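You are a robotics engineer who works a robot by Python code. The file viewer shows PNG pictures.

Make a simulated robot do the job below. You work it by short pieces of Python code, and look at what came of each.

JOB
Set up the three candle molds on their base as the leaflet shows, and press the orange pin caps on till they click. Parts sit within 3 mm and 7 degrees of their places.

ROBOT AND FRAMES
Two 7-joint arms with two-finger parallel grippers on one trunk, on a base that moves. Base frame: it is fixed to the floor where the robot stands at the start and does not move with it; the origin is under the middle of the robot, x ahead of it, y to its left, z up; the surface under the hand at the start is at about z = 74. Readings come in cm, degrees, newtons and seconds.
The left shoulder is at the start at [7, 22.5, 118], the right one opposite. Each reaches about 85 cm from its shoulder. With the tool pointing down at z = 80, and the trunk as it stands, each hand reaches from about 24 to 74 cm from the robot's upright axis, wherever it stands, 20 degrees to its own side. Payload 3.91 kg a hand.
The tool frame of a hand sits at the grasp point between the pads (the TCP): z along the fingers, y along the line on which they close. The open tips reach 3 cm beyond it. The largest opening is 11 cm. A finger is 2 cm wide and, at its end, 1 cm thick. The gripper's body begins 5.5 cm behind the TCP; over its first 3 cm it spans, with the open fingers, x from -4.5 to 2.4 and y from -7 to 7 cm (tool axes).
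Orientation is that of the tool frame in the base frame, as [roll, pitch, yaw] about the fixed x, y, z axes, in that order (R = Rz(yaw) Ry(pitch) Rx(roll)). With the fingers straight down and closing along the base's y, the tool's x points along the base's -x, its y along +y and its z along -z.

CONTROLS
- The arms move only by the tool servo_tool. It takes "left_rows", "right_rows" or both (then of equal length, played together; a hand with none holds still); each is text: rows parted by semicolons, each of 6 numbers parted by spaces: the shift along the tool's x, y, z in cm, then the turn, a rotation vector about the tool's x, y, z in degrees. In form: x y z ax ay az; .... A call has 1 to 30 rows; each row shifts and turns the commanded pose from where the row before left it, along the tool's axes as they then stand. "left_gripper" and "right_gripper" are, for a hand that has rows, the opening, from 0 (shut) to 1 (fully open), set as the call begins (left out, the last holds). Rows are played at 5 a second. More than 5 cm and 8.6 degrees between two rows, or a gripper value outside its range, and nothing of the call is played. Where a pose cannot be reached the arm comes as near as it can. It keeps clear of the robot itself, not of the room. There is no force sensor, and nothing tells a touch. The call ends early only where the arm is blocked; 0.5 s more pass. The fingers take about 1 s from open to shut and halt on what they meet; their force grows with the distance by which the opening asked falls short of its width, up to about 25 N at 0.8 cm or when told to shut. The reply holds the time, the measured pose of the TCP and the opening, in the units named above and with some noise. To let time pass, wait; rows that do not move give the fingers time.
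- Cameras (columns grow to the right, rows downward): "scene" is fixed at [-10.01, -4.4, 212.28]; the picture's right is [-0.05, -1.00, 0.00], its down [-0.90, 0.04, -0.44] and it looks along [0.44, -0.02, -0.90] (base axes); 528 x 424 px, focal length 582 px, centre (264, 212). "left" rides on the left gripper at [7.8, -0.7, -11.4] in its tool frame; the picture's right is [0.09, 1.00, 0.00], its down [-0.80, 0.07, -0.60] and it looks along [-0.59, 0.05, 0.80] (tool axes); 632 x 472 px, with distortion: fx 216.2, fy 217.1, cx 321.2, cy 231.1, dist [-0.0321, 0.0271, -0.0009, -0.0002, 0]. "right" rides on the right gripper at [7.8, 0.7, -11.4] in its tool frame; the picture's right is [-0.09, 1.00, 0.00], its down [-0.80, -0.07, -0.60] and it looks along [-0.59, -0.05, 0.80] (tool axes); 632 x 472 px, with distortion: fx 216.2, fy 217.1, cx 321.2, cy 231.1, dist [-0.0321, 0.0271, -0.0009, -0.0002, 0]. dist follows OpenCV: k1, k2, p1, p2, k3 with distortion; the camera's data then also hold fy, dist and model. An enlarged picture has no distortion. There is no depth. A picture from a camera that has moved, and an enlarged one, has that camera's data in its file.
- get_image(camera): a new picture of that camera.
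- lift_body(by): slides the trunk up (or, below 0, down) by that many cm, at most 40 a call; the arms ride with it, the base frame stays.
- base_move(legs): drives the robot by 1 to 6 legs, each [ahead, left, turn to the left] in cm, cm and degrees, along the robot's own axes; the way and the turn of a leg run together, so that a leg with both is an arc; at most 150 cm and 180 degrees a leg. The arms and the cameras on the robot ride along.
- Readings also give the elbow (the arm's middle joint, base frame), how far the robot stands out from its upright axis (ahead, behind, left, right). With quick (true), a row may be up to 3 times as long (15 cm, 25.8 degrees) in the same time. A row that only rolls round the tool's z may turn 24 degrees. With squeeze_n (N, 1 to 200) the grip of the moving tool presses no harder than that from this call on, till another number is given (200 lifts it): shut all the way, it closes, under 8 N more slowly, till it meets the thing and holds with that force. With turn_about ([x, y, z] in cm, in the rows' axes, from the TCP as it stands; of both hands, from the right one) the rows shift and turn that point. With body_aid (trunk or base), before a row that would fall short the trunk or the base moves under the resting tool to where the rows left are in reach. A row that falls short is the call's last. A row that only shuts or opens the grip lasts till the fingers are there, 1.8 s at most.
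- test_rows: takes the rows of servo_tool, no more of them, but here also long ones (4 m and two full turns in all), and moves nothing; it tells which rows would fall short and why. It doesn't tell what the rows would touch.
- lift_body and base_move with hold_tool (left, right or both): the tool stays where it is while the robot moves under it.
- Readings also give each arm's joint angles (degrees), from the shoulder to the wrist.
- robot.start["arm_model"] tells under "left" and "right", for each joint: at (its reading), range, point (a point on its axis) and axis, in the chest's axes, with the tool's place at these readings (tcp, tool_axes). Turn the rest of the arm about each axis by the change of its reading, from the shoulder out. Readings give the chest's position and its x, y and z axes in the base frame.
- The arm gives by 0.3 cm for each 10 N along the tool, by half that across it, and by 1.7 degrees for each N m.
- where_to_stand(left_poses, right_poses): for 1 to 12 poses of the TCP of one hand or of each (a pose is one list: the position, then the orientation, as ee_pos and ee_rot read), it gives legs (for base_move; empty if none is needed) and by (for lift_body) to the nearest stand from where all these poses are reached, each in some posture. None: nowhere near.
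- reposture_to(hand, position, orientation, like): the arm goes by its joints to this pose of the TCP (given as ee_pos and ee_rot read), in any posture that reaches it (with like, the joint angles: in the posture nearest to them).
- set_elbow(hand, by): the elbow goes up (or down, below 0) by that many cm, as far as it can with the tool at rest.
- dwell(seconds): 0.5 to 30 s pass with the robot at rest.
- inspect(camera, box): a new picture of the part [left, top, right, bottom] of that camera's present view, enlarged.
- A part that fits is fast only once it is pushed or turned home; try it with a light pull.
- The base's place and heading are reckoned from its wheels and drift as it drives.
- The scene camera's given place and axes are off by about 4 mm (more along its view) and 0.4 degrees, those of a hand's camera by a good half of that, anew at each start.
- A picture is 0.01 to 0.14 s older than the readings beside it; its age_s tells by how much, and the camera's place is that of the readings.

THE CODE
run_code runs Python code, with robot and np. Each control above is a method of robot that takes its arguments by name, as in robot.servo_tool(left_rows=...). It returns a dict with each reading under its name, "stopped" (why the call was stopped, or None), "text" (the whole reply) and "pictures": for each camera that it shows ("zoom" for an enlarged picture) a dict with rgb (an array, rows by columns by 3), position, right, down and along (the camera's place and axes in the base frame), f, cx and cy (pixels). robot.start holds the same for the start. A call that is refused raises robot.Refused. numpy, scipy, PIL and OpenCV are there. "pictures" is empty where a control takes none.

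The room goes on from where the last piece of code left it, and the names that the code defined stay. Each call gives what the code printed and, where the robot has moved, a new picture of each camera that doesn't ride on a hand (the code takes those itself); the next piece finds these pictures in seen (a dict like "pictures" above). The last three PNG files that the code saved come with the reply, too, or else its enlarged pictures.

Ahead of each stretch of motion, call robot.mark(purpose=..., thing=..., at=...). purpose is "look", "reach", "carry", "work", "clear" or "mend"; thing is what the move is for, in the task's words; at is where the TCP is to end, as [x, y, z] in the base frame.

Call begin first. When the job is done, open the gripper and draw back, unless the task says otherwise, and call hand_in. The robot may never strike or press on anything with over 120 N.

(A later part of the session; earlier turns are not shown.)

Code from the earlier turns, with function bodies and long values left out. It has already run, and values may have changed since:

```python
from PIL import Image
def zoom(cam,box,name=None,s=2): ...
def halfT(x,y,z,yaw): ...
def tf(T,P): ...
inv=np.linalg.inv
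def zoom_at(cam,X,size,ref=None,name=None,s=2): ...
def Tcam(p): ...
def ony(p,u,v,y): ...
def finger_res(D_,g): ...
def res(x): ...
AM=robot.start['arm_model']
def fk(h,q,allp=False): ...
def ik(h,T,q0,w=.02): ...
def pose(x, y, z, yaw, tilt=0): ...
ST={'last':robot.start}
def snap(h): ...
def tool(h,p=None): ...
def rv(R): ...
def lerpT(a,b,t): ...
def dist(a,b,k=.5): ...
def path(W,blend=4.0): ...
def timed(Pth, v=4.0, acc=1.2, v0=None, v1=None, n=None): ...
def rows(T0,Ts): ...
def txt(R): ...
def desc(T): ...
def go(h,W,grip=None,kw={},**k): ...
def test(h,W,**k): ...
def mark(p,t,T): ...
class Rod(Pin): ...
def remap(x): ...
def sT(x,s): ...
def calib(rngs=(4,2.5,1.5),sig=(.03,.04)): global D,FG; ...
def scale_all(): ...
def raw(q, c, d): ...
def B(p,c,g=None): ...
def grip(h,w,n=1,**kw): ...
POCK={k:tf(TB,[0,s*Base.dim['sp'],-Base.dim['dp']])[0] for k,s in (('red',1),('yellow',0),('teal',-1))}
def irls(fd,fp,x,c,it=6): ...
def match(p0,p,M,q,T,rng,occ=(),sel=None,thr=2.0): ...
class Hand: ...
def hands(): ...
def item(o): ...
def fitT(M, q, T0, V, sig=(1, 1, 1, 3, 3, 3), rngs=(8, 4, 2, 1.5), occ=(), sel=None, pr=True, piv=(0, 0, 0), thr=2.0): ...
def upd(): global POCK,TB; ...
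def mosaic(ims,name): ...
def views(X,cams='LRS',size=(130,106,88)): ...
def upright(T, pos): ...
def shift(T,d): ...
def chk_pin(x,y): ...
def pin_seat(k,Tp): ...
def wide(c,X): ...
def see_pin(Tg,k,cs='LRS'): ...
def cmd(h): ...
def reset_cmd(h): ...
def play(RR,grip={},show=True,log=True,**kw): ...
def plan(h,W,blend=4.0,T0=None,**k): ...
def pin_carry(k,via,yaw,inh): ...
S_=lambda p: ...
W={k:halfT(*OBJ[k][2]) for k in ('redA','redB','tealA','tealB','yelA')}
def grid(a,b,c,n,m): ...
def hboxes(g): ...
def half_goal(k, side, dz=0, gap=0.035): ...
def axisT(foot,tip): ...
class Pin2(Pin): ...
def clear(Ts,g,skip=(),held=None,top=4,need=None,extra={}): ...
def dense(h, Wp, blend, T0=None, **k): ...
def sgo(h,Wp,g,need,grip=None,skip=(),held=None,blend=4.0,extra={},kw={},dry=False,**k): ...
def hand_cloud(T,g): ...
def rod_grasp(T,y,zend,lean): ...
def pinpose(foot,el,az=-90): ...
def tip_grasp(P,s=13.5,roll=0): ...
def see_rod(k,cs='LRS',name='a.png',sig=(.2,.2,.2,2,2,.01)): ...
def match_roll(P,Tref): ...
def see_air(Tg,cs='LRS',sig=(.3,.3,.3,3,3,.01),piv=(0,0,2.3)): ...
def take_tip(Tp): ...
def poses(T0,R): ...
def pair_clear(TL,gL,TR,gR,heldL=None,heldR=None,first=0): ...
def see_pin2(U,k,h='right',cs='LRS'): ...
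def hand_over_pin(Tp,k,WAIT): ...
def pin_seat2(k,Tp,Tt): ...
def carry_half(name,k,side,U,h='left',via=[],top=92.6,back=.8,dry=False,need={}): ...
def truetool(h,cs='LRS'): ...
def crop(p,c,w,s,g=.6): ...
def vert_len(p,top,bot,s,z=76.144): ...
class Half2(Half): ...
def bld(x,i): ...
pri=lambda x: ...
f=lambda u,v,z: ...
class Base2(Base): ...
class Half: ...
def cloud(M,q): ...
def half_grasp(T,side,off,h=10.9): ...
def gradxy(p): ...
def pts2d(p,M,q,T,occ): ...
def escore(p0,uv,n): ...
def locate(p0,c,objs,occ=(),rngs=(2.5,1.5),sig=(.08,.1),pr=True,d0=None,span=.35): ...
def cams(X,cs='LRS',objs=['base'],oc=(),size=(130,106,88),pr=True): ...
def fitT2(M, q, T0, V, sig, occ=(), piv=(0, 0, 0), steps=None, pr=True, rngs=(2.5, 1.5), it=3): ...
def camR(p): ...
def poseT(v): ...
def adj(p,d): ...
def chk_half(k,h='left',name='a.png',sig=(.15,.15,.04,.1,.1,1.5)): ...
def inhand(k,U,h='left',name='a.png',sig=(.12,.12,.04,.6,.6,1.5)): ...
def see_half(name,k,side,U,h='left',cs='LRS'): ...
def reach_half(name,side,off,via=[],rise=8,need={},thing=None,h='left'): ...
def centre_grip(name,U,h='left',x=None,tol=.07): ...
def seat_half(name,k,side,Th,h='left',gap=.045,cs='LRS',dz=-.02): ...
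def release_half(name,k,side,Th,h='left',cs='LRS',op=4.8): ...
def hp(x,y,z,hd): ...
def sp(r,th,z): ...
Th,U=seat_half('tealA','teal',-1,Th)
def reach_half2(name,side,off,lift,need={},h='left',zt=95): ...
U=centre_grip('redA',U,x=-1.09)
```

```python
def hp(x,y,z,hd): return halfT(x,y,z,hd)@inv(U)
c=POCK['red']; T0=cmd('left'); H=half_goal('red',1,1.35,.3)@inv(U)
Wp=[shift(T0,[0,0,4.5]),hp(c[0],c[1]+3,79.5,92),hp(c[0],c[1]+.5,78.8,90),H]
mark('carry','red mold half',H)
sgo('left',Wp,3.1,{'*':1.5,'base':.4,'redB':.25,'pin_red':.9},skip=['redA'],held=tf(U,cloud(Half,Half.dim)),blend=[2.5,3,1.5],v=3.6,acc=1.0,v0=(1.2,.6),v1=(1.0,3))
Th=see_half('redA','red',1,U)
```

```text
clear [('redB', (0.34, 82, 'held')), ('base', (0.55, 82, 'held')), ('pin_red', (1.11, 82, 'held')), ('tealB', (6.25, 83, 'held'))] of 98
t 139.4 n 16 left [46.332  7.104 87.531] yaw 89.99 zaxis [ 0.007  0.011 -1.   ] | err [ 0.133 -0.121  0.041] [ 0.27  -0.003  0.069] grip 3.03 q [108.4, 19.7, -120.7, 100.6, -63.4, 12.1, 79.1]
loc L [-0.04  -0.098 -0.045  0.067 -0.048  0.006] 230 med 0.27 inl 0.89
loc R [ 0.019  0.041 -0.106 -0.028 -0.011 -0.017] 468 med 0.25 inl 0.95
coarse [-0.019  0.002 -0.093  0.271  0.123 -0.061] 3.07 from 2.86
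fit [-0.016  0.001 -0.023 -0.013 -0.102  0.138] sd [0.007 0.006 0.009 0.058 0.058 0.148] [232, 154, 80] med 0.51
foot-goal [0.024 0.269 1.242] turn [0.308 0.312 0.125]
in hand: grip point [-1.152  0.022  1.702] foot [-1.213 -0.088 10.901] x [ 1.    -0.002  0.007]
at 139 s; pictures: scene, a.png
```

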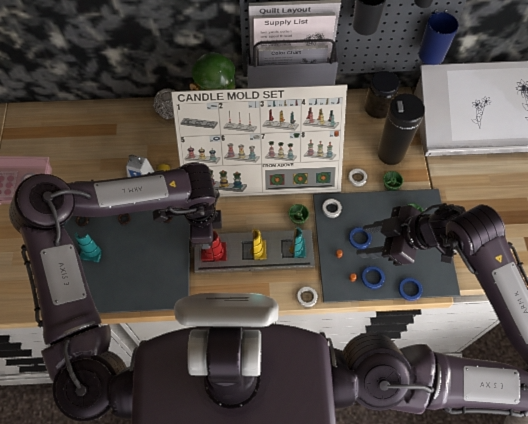

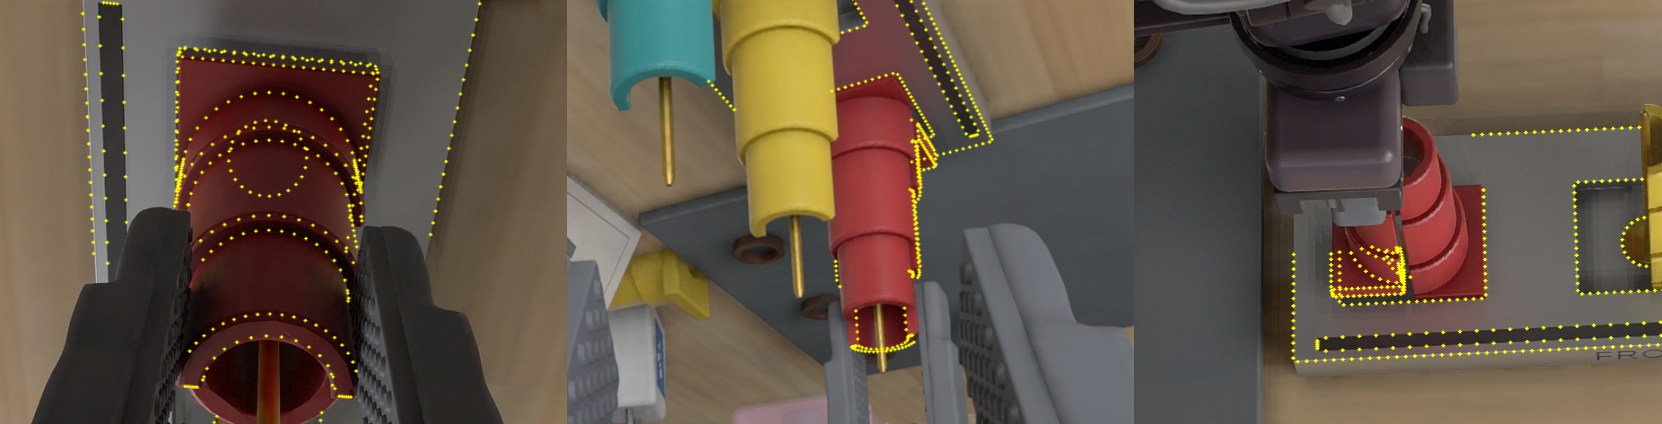

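```python
def mate_goal(first,k,dz,dy):
    F=W[first]; yaw=np.degrees(np.arctan2(F[1,0],F[0,0])); yaw=-90+(yaw+90)*.6
    return halfT(F[0,3]*.85+POCK[k][0]*.15,F[1,3]+dy,POCK[k][2]+dz,yaw+180)
def seat_mate(name,first,k,Th,h='left',cs='LRS'):
    Tt=truetool(h,cs); U=inv(Tt)@Th; z0=Th[2,3]-POCK[k][2]; mid=(POCK[k][1]+.09-W[first][1,3]-.04)/2
    Gs=[mate_goal(first,k,z,dy)@inv(U) for z,dy in ((min(z0,1.0),mid),(.7,mid),(.35,mid),(.1,mid*.5),(-.02,0))]
    mark('carry',k+' mold half',Gs[-1]); play({h:rows(Tt,[lerpT(Tt,Gs[0],.6)]+Gs)},log=False)
    T=see_half(name,k,1,U,h,cs); print('to mate',T[:3,3]-W[first][:3,3]); return T,U
Th,U=seat_mate('redA','redB','red',Th)
c=POCK['red']+[0,0,3]; Image.fromarray(crop(B(zoom_at('scene',[c],88),'S'),c,300,4,.7)).save('b.png'); zoom('left',[270,130,376,250],'c.png')
```

```text
t 140.7 n 6 left [46.244  6.913 86.368] yaw 89.98 zaxis [ 0.007  0.005 -1.   ] | err [ 0.092 -0.017  0.145] [ 0.225  0.339 -0.189] grip 3.03 q [106.7, 19.2, -121.1, 99.7, -62.4, 10.9, 79.0]
loc L [ 0.021 -0.068  0.012  0.035 -0.011  0.014] 240 med 0.42 inl 0.78
loc R [ 0.011  0.049 -0.103 -0.036 -0.01  -0.014] 474 med 0.25 inl 0.96
coarse [ 0.002  0.037  0.    -0.514  0.012 -0.283] 2.99 from 2.79
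fit [ 0.005  0.008 -0.005 -0.058  0.029 -0.42 ] sd [0.007 0.006 0.01  0.059 0.056 0.149] [238, 143, 76] med 0.59
foot-goal [ 0.059 -0.051  0.058] turn [-0.113 -0.267 -0.576]
in hand: grip point [-1.145 -0.024  1.705] foot [-1.212 -0.041 10.905] x [1.    0.01  0.007]
to mate [0.01  0.025 0.067]
at 141 s; pictures: scene, a.png, b.png, c.png
```

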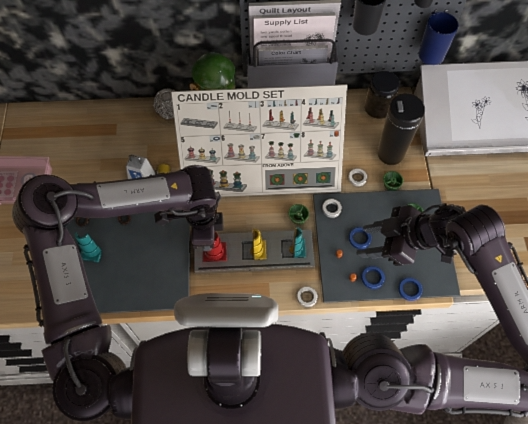

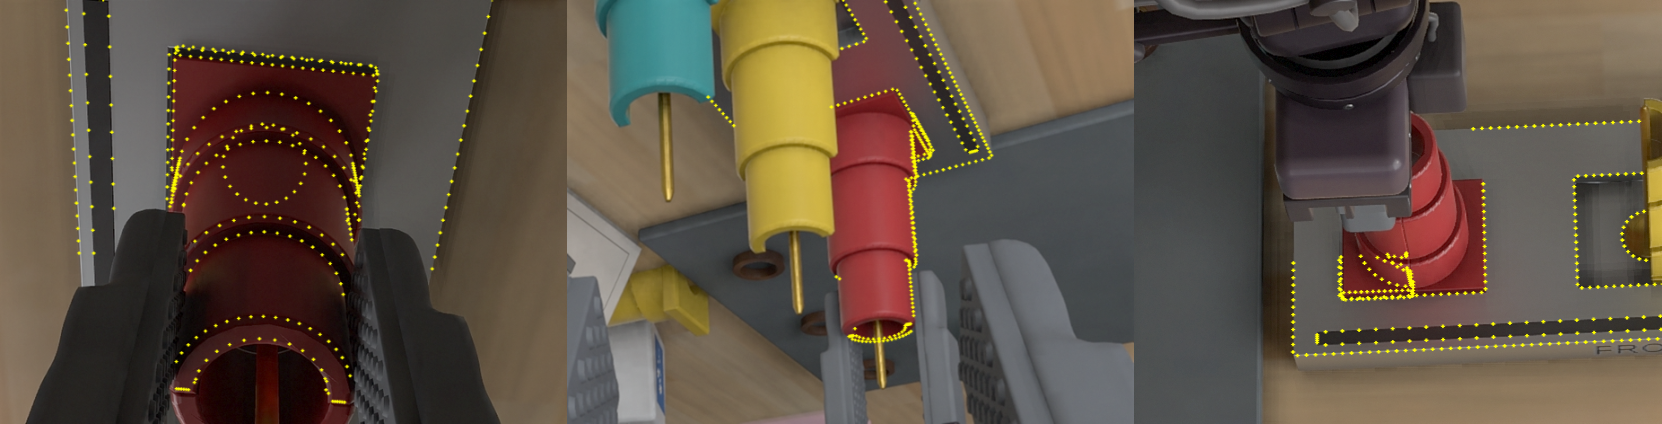

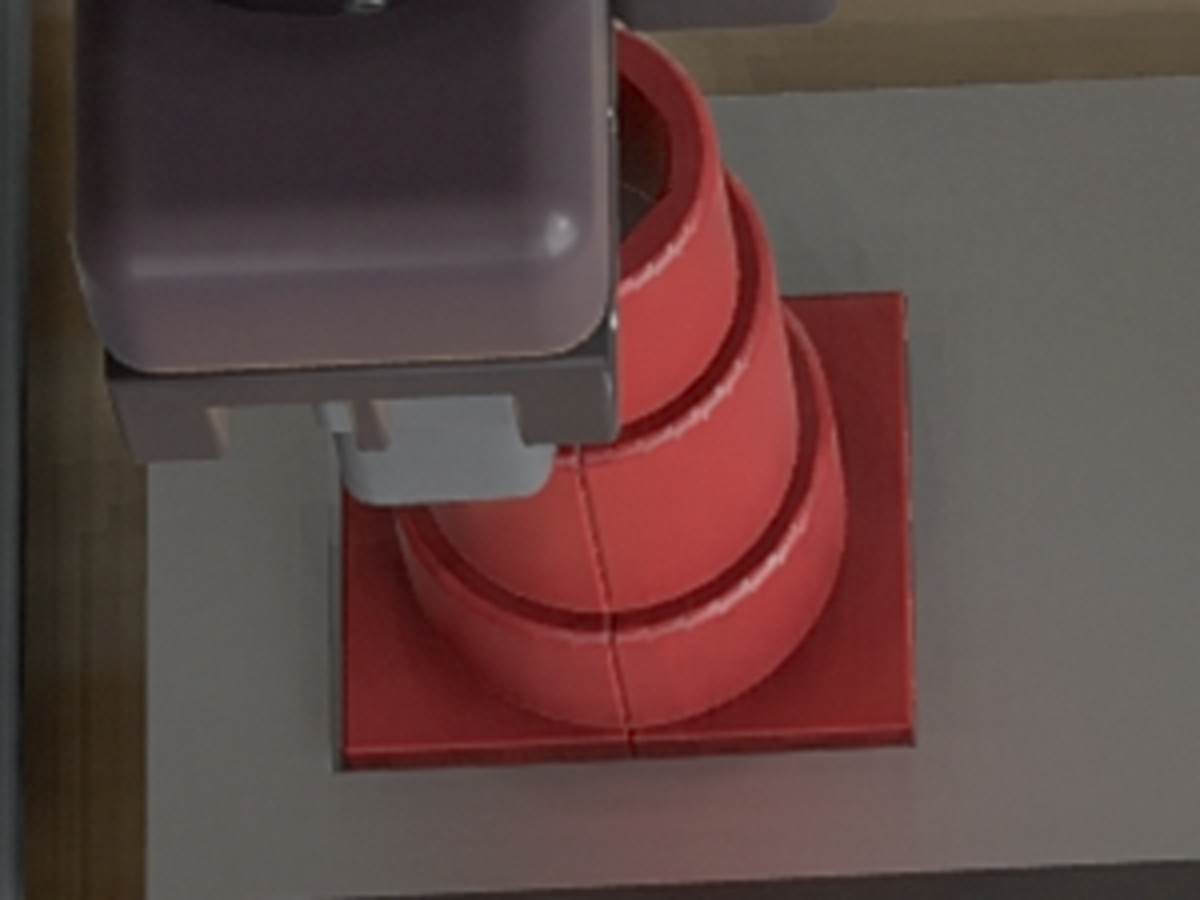

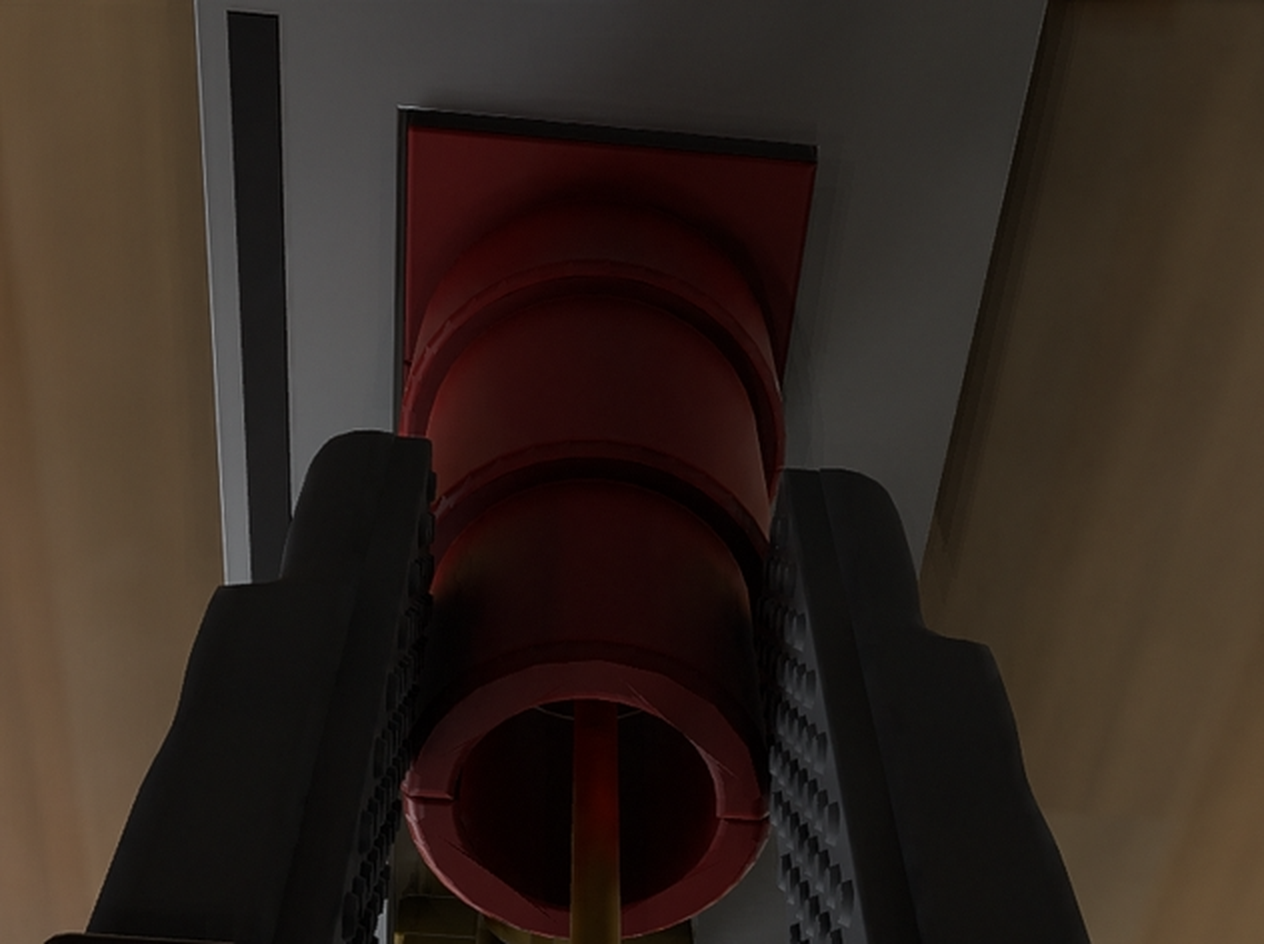

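```python
release_half('redA','red',1,Th)
U=reach_half2('tealB',1,1.2,[0,1.5,7.5],need={'redA':.55,'redB':.55},zt=94)
```

```text
t 141.5 n 1 left [46.106  7.002 86.257] yaw 89.96 zaxis [ 0.013  0.005 -1.   ] | err [-0.046  0.071  0.034] [ 0.27  -0.035 -0.21 ] grip 4.75 q [106.8, 19.3, -121.2, 100.1, -62.3, 10.3, 79.3]
placed redA [ 0.06  -0.016  0.041] turn [-0.13   0.065 -0.524]
clear [('tealB', (0.68, 112, 0)), ('redA', (0.69, 0, 0)), ('redB', (0.72, 0, 0)), ('pin_red', (2.24, 0, 1))] of 129
t 145.3 n 17 left [47.805 37.193 85.821] yaw 167.64 zaxis [-0.004  0.005 -1.   ] | err [0.25  0.103 0.029] [0.254 0.248 0.044] grip 4.75 q [109.7, 60.4, -127.9, 95.0, -68.8, 7.6, 110.4]
coarse [-0.161 -0.191  0.036  0.079 -0.031 -0.82 ] 2.73 from 1.53
fit [ 0.016  0.002  0.049  0.059  0.027 -0.003] sd [0.009 0.003 0.02  0.049 0.06  0.16 ] [314] med 0.44
in tool: grip point [-1.115  0.02   1.65 ] foot [-1.164 -0.039 10.85 ] x axis [1.    0.015 0.005] z axis [ 0.005  0.006 -1.   ]
at 145 s; pictures: scene, a.png
```

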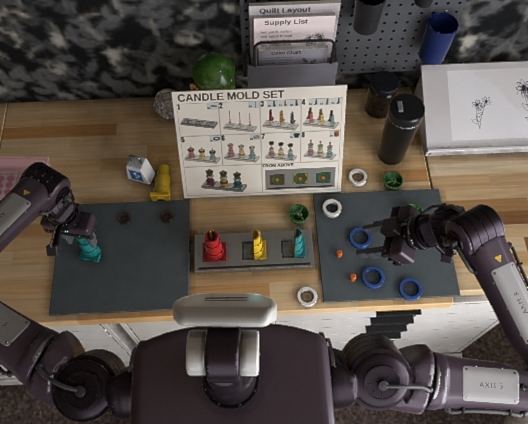

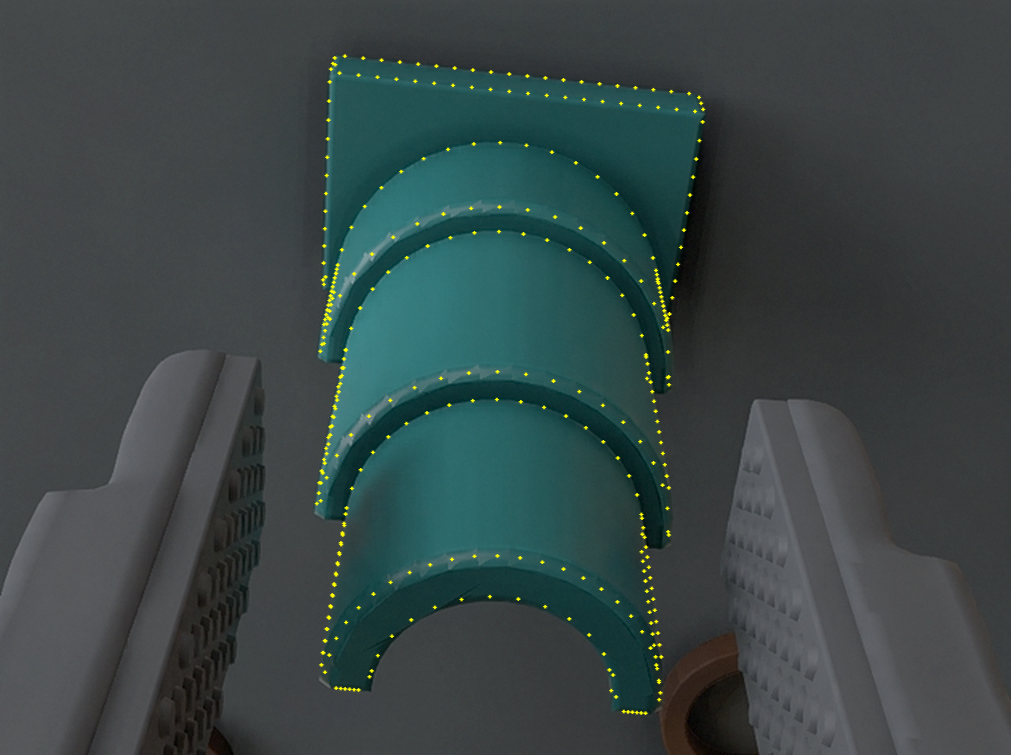

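```python
U=centre_grip('tealB',U,x=-1.1,tol=.09)
c=POCK['teal']; T0=cmd('left'); H=half_goal('teal',1,1.35,.25)@inv(U)
Wp=[shift(T0,[0,0,5]),hp(39.8,12,80.5,120),hp(39.3,-12.3,80,90),hp(c[0],-12.3,79.3,90),hp(c[0],c[1]+.45,78.3,90),H]
bl=[2.5,8,3.2,1.5,1.2]; kk=dict(v=4.0,acc=1.0,v0=(1.2,.6),v1=(1.2,6))
clear(dense('left',Wp,bl,**kk),3.1,skip=['tealB'],held=tf(U,cloud(Half,Half.dim)),need={'*':1.5,'base':.4,'pin_teal':.85,'tealA':.25},extra={'right':hand_cloud(tool('right'),4.8)},top=6)
R=plan('left',Wp,blend=bl,**kk); print(len(R)); tx=robot.test_rows(left_rows=txt(R[:30]))['text']; print(tx)
assert 'every row is in reach' in tx and len(R)<=30
mark('carry','teal mold half',H); play({'left':R})
Th=see_half('tealB','teal',1,U)
```

```text
t 146.4 n 1 left [47.653 37.197 85.827] yaw 167.61 zaxis [-0.006  0.004 -1.   ] | err [0.098 0.107 0.036] [0.187 0.355 0.021] grip 3.05 q [109.7, 60.3, -127.8, 94.9, -69.0, 7.7, 110.4]
coarse [-0.006 -0.033  0.005 -0.156  0.017 -0.196] 3.07 from 2.72
fit [ 0.019  0.009  0.006 -0.016  0.108  0.154] sd [0.016 0.007 0.027 0.063 0.083 0.168] [223] med 0.44
in tool: grip point [-1.102  0.024  1.639] foot [-1.172 -0.007 10.839] x axis [1.    0.016 0.008] z axis [ 0.008  0.003 -1.   ]
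clear [('tealA', (0.34, 139, 'held')), ('base', (0.55, 139, 'held')), ('pin_teal', (1.15, 139, 'held')), ('redB', (2.32, 83, 'held')), ('redA', (2.34, 83, 'held')), ('yelA', (2.44, 105, 'held'))] of 162
23
every row is in reach
t 151.3 n 23 left [ 46.256 -12.884  87.603] yaw 90.87 zaxis [ 0.005  0.007 -1.   ] | err [ 0.075 -0.036  0.057] [-0.058 -0.106  0.013] grip 3.05 q [103.5, -15.8, -117.3, 68.9, -65.3, 22.6, 87.5]
loc L [-0.036 -0.058 -0.001  0.03  -0.045  0.003] 313 med 0.25 inl 0.92
loc R [ 0.044  0.027 -0.108 -0.012 -0.025  0.048] 651 med 0.24 inl 0.93
coarse [-0.128 -0.007 -0.104  0.239 -0.298  0.321] 2.91 from 2.67
fit [-0.029  0.018 -0.016 -0.076 -0.183  0.04 ] sd [0.006 0.006 0.008 0.055 0.052 0.156] [225, 186, 102] med 0.48
foot-goal [0.012 0.13  1.255] turn [0.445 0.101 0.343]
in hand: grip point [-1.26   0.01   1.758] foot [-1.252 -0.047 10.957] x [ 1.     0.009 -0.001]
at 151 s; pictures: scene, b.png, a.png
```

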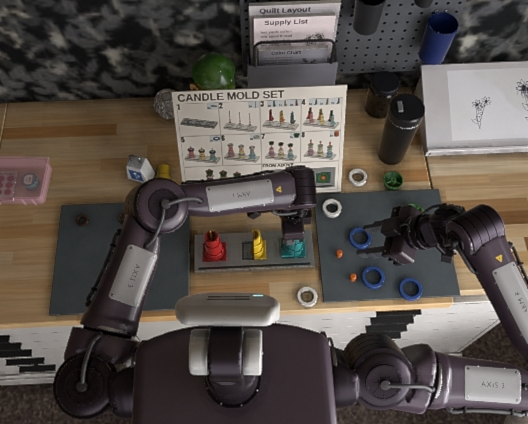

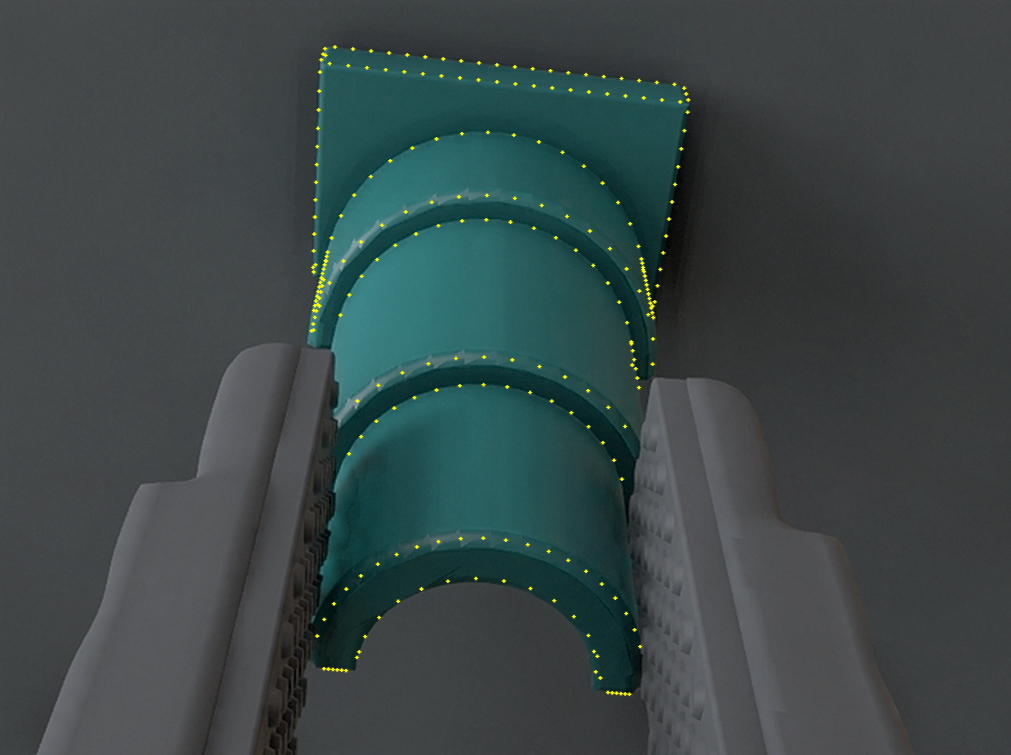

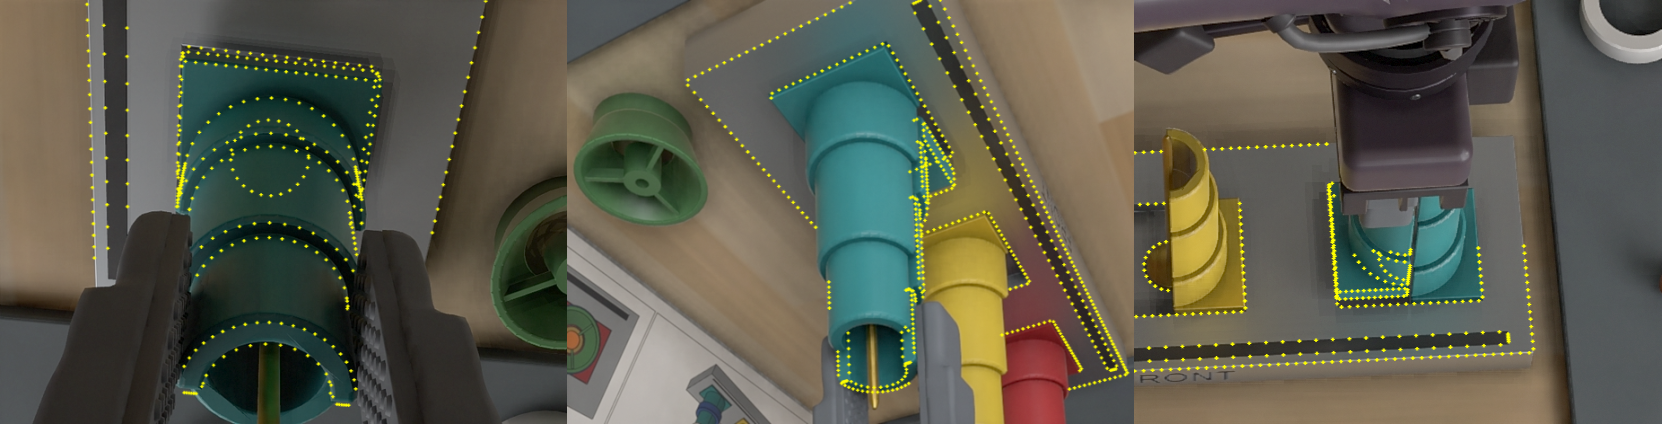

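```python
Th,U=seat_mate('tealB','tealA','teal',Th)
c=POCK['teal']+[0,0,3]; Image.fromarray(crop(B(zoom_at('scene',[c],88),'S'),c,300,4,.7)).save('b.png'); zoom('left',[270,130,376,255],'c.png')
```

```text
t 152.9 n 6 left [ 46.186 -13.108  86.262] yaw 90.37 zaxis [ 0.001  0.008 -1.   ] | err [-0.024 -0.11   0.001] [ 0.452  0.209 -0.042] grip 3.05 q [102.0, -16.6, -118.3, 67.5, -64.6, 22.2, 86.7]
loc L [ 0.053 -0.049 -0.139  0.026  0.008  0.03 ] 315 med 0.24 inl 0.93
loc R [ 0.053  0.027 -0.11  -0.024 -0.019  0.056] 600 med 0.25 inl 0.93
coarse [ 0.009 -0.012  0.026 -0.417 -0.301  0.446] 2.99 from 2.79
fit [-0.003  0.    -0.008 -0.067  0.037 -0.05 ] sd [0.005 0.006 0.007 0.056 0.05  0.151] [238, 142, 94] med 0.5
foot-goal [0.087 0.049 0.049] turn [ 0.776 -0.231  0.251]
in hand: grip point [-1.255  0.022  1.74 ] foot [-1.205  0.043 10.94 ] x [ 1.     0.003 -0.005]
to mate [0.026 0.155 0.061]
at 153 s; pictures: scene, a.png, b.png, c.png
```

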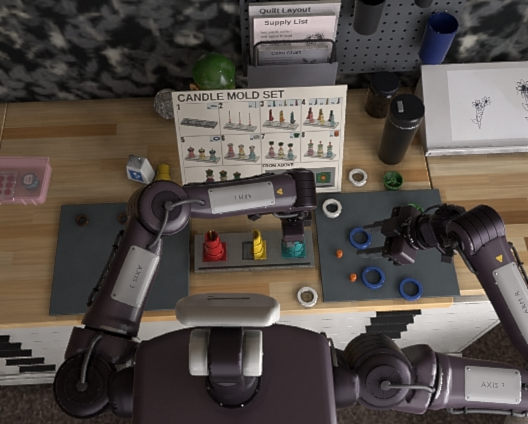

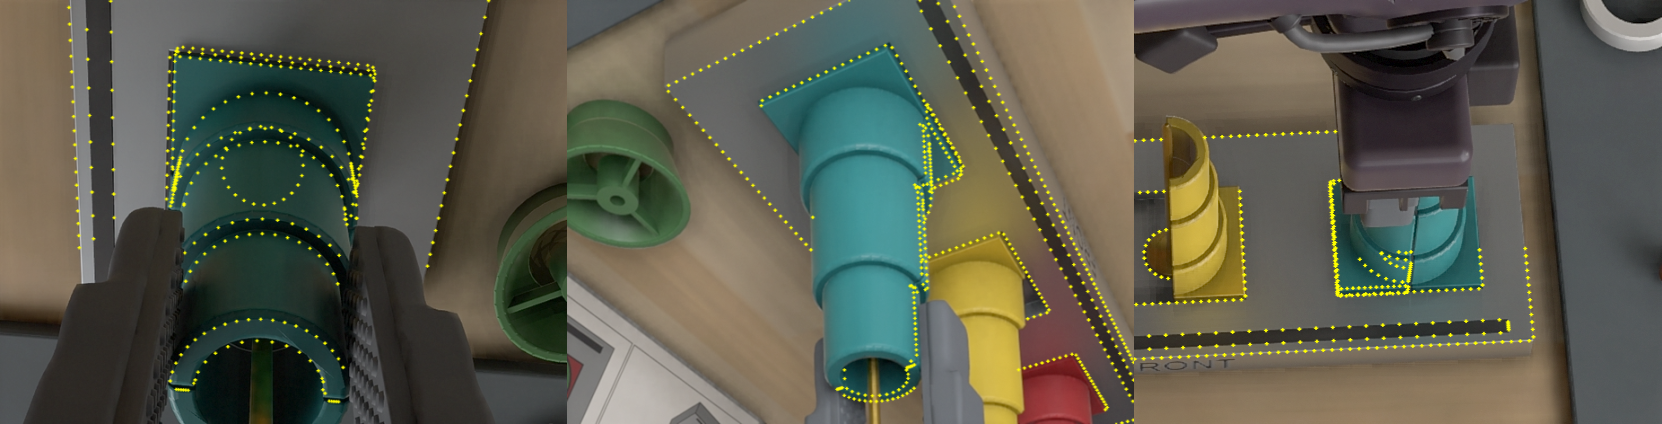

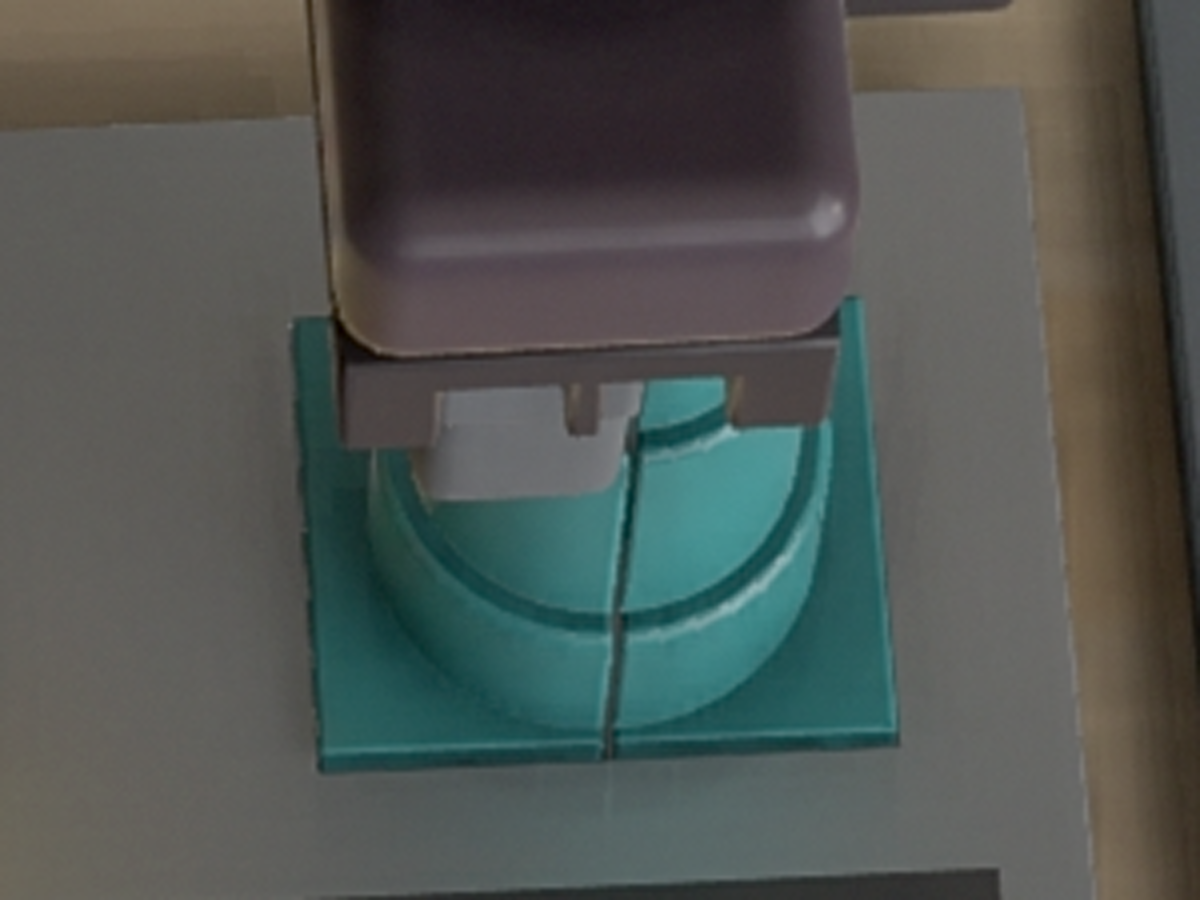

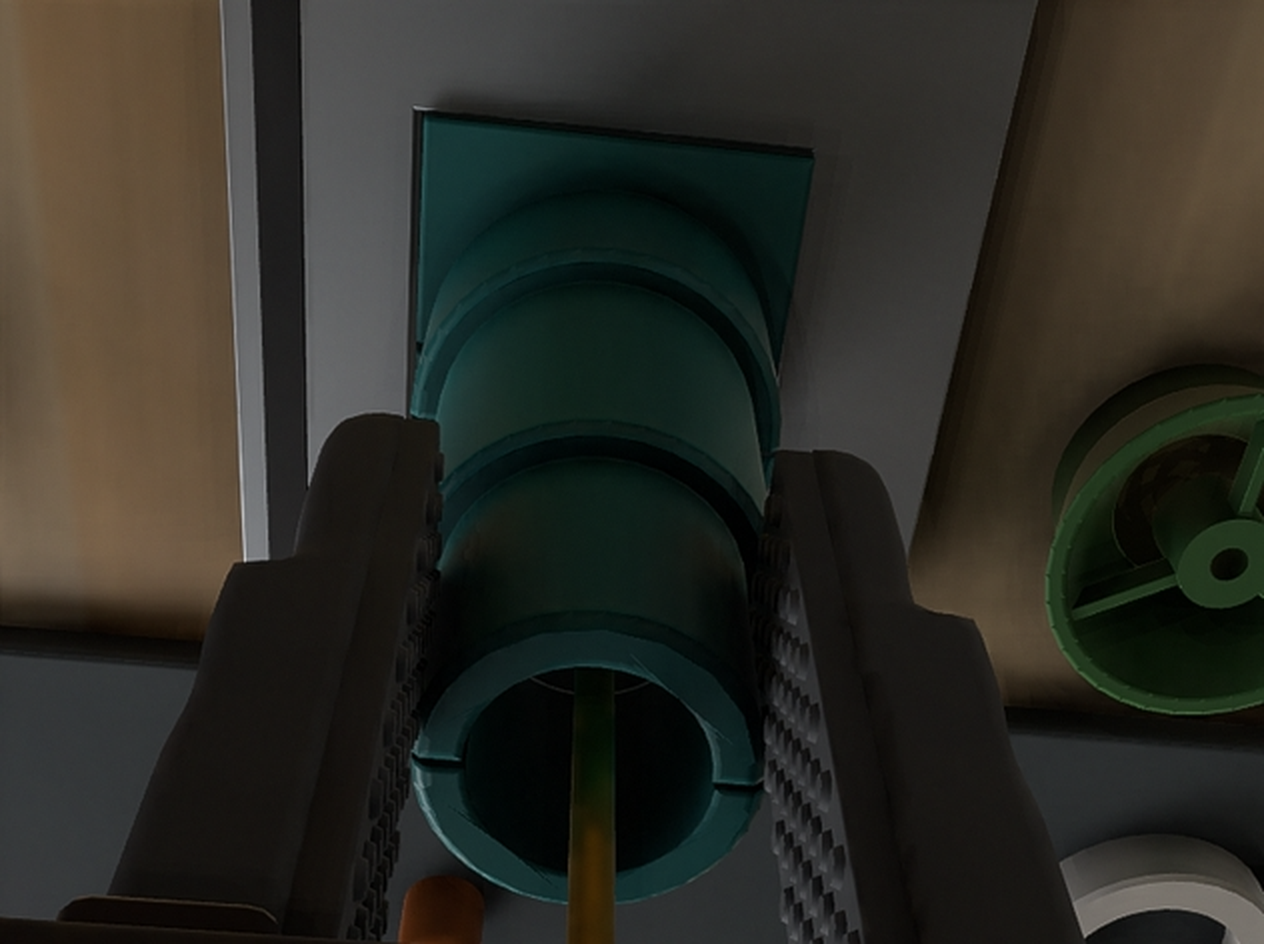

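```python
Tt=truetool('left'); U=inv(Tt)@Th
Gs=[mate_goal('tealA','teal',z,dy)@inv(U) for z,dy in ((.14,.03),(.06,-.01))]
mark('carry','teal mold half',Gs[-1]); play({'left':rows(Tt,Gs)},log=False)
Th=see_half('tealB','teal',1,U); print('to mate',Th[:3,3]-W['tealA'][:3,3])
c=POCK['teal']+[0,0,3]; Image.fromarray(crop(B(zoom_at('scene',[c],88),'S'),c,300,4,.7)).save('b.png')
```

```text
t 153.4 n 2 left [ 46.21  -12.921  86.406] yaw 89.95 zaxis [-0.002 -0.004 -1.   ] | err [-0.017  0.093  0.15 ] [ 0.59   0.171 -0.118] grip 3.05 q [101.9, -16.0, -118.1, 68.0, -64.0, 22.0, 86.3]
loc L [ 0.045 -0.013  0.06  -0.036 -0.003  0.027] 310 med 0.25 inl 0.92
loc R [ 0.047  0.024 -0.117 -0.023 -0.014  0.065] 622 med 0.25 inl 0.93
coarse [-0.005  0.005  0.005  0.025 -0.048  0.156] 3.01 from 2.97
fit [-0.008  0.005 -0.024 -0.079  0.013 -0.001] sd [0.005 0.006 0.008 0.057 0.047 0.143] [236, 136, 90] med 0.44
foot-goal [ 0.066 -0.065  0.057] turn [ 0.11  -0.086 -0.022]
in hand: grip point [-1.267  0.013  1.759] foot [-1.212  0.043 10.959] x [ 1.    -0.    -0.006]
to mate [0.004 0.041 0.069]
at 153 s; pictures: scene, a.png, b.png
```

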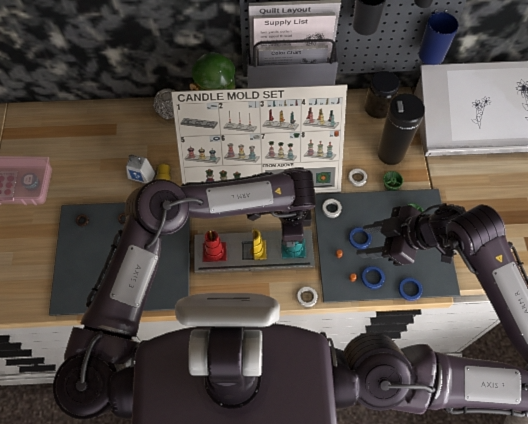

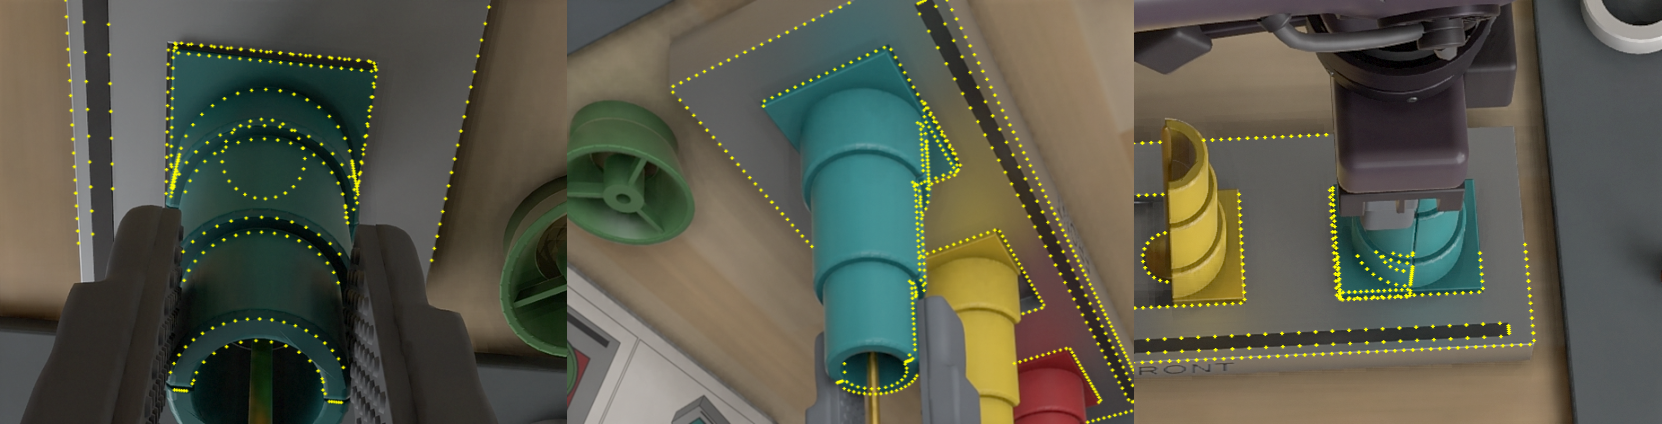

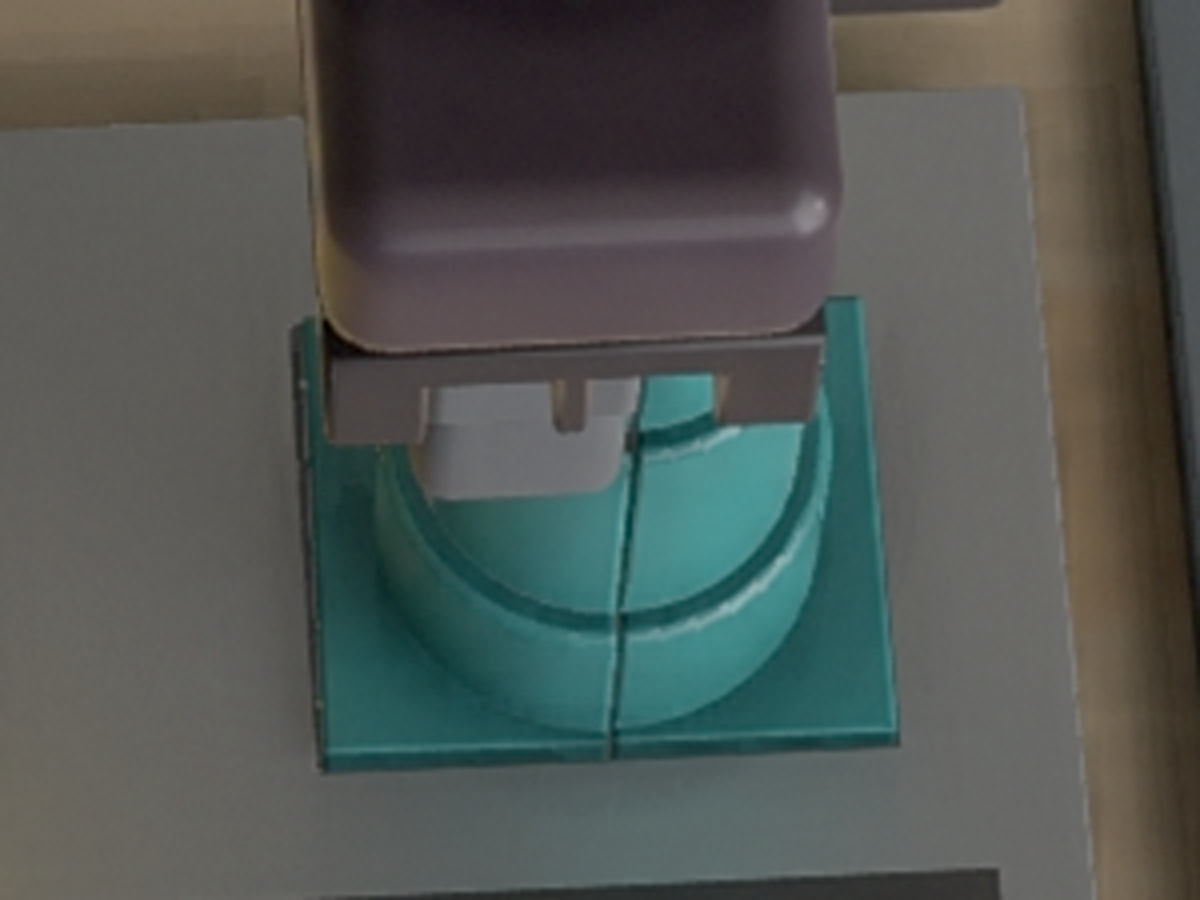

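```python
import inspect as _i
T=release_half('tealB','teal',1,Th)
print('to mate',T[:3,3]-W['tealA'][:3,3])
mosaic([crop(v,POCK['teal']+[0,0,6],min(v['rgb'].shape[1],480),1.3) for v in ST['V']],'a.png')
z=zoom_at('scene',np.array([[60,14,74],[75,30,80],[60,26,74]]),88,name='b.png',s=2)
print(W['yelB'])
```

```text
t 154.2 n 1 left [ 46.239 -13.115  86.165] yaw 89.96 zaxis [-0.002 -0.011 -1.   ] | err [ 0.013 -0.101 -0.091] [ 0.165  0.185 -0.1  ] grip 4.74 q [101.7, -15.6, -117.9, 68.2, -63.6, 21.8, 86.3]
placed tealB [ 0.08  -0.028  0.057] turn [ 0.423 -0.389  0.218]
to mate [0.019 0.042 0.069]
[[-0.    -0.042  0.999 62.432]
 [-0.004 -0.999 -0.042 20.031]
 [ 1.    -0.004 -0.    74.172]
 [ 0.     0.     0.     1.   ]]
at 154 s; pictures: scene, a.png, b.png
```

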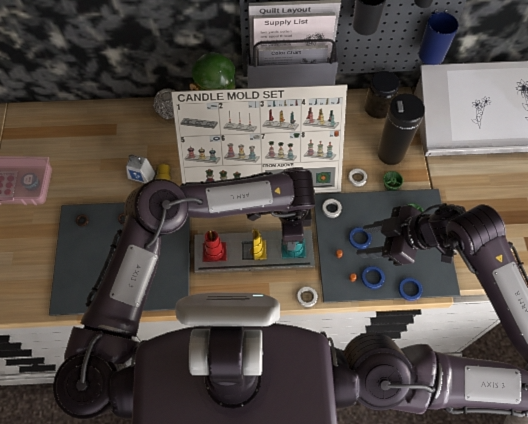

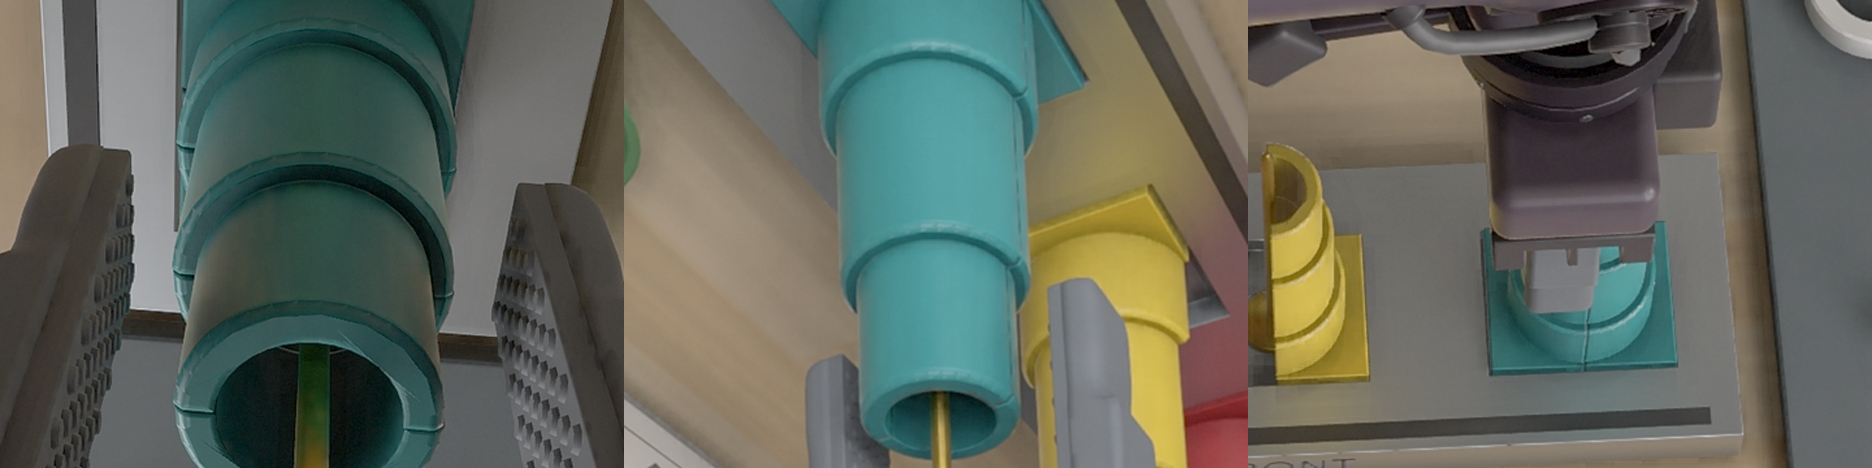

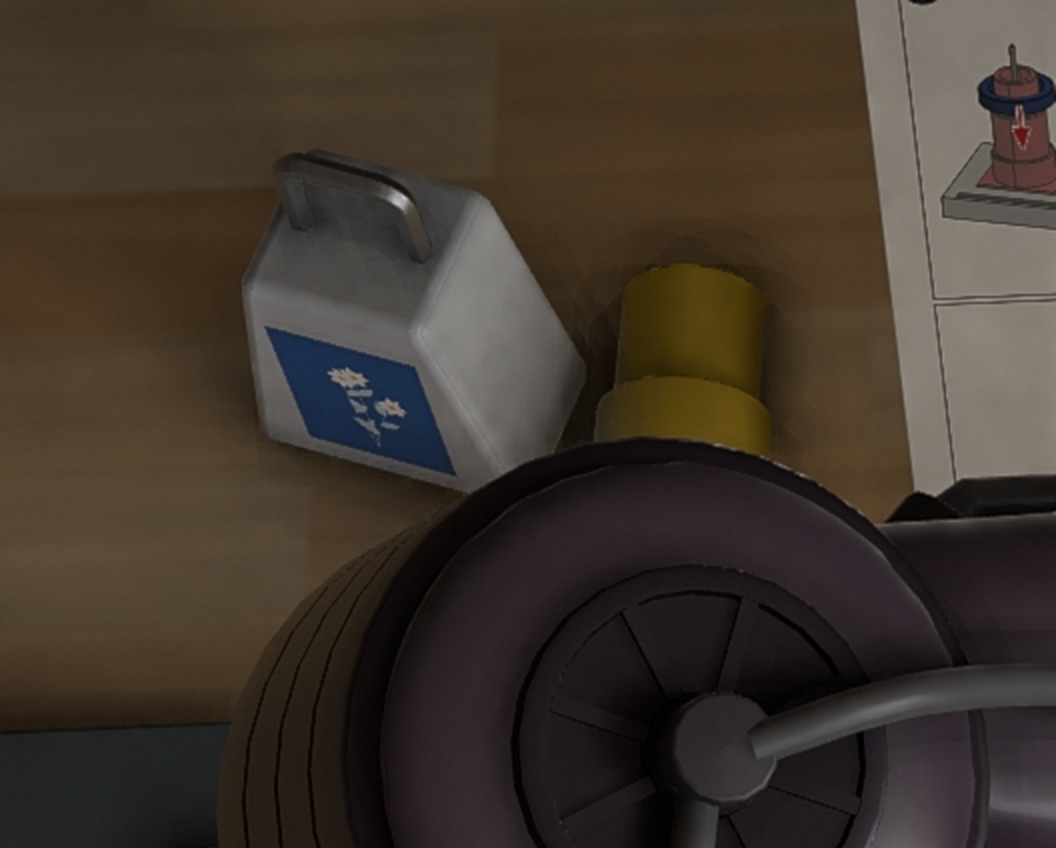

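```python
Y=W['yelB']
def foot_grasp(T,lean=0,xl=3.95,zl=.62):
    U=np.eye(4); U[:3,:3]=np.stack([[0,0,-1],[0,-1,0],[-1,0,0]],1); U[:3,3]=[xl-3,0,zl]   # at the tips
    return T@U@poseT([0,0,0,0,lean,0])@poseT([0,0,-3,0,0,0])
for lean in (0,-10):
    G=foot_grasp(Y,lean); print(desc(G),np.linalg.det(G[:3,:3]))
    test('left',[shift(cmd('left'),[0,1,8.5]),pose(52,6,97,120),shift(G,[-1,0,10]),G])
    print(ik('left',G,np.array(ST['last']['left_joint angles'])))
    clear([G],7.0,skip=['yelB'])
print(np.array(AM['left']['range']).T, np.array(AM['right']['range']).T)
```

```text
[63.051 19.988 78.122] yaw 177.58 zaxis [ 0.     0.004 -1.   ] 0.9999999999999997
every row is in reach
(array([  84.317,   11.571, -118.   ,   37.7  ,  -66.892,   18.697,  118.984]), np.float64(0.000444436332972354))
clear [('leaflet', (0.52, 0, 4)), ('bell', (1.59, 0, 4)), ('base', (11.22, 0, 3)), ('redA', (11.92, 0, 6))] of 1
[62.531 20.01  78.077] yaw 177.58 zaxis [ 0.174 -0.003 -0.985] 0.9999999999999997
every row is in reach
(array([  86.018,   24.238, -113.824,   60.314,  -57.944,    2.864,  127.171]), np.float64(0.0008193169320532315))
clear [('leaflet', (1.21, 0, 3)), ('bell', (3.17, 0, 4)), ('base', (10.51, 0, 4)), ('redA', (11.0, 0, 6))] of 1
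[[ -66.  -23. -147.    2.  -84. -115. -172.]
 [ 170.  147.  147.  144.   84.  115.  172.]] [[ -66.  -23. -147.    2.  -84. -115. -172.]
 [ 170.  147.  147.  144.   84.  115.  172.]]
at 154 s; pictures: scene
```

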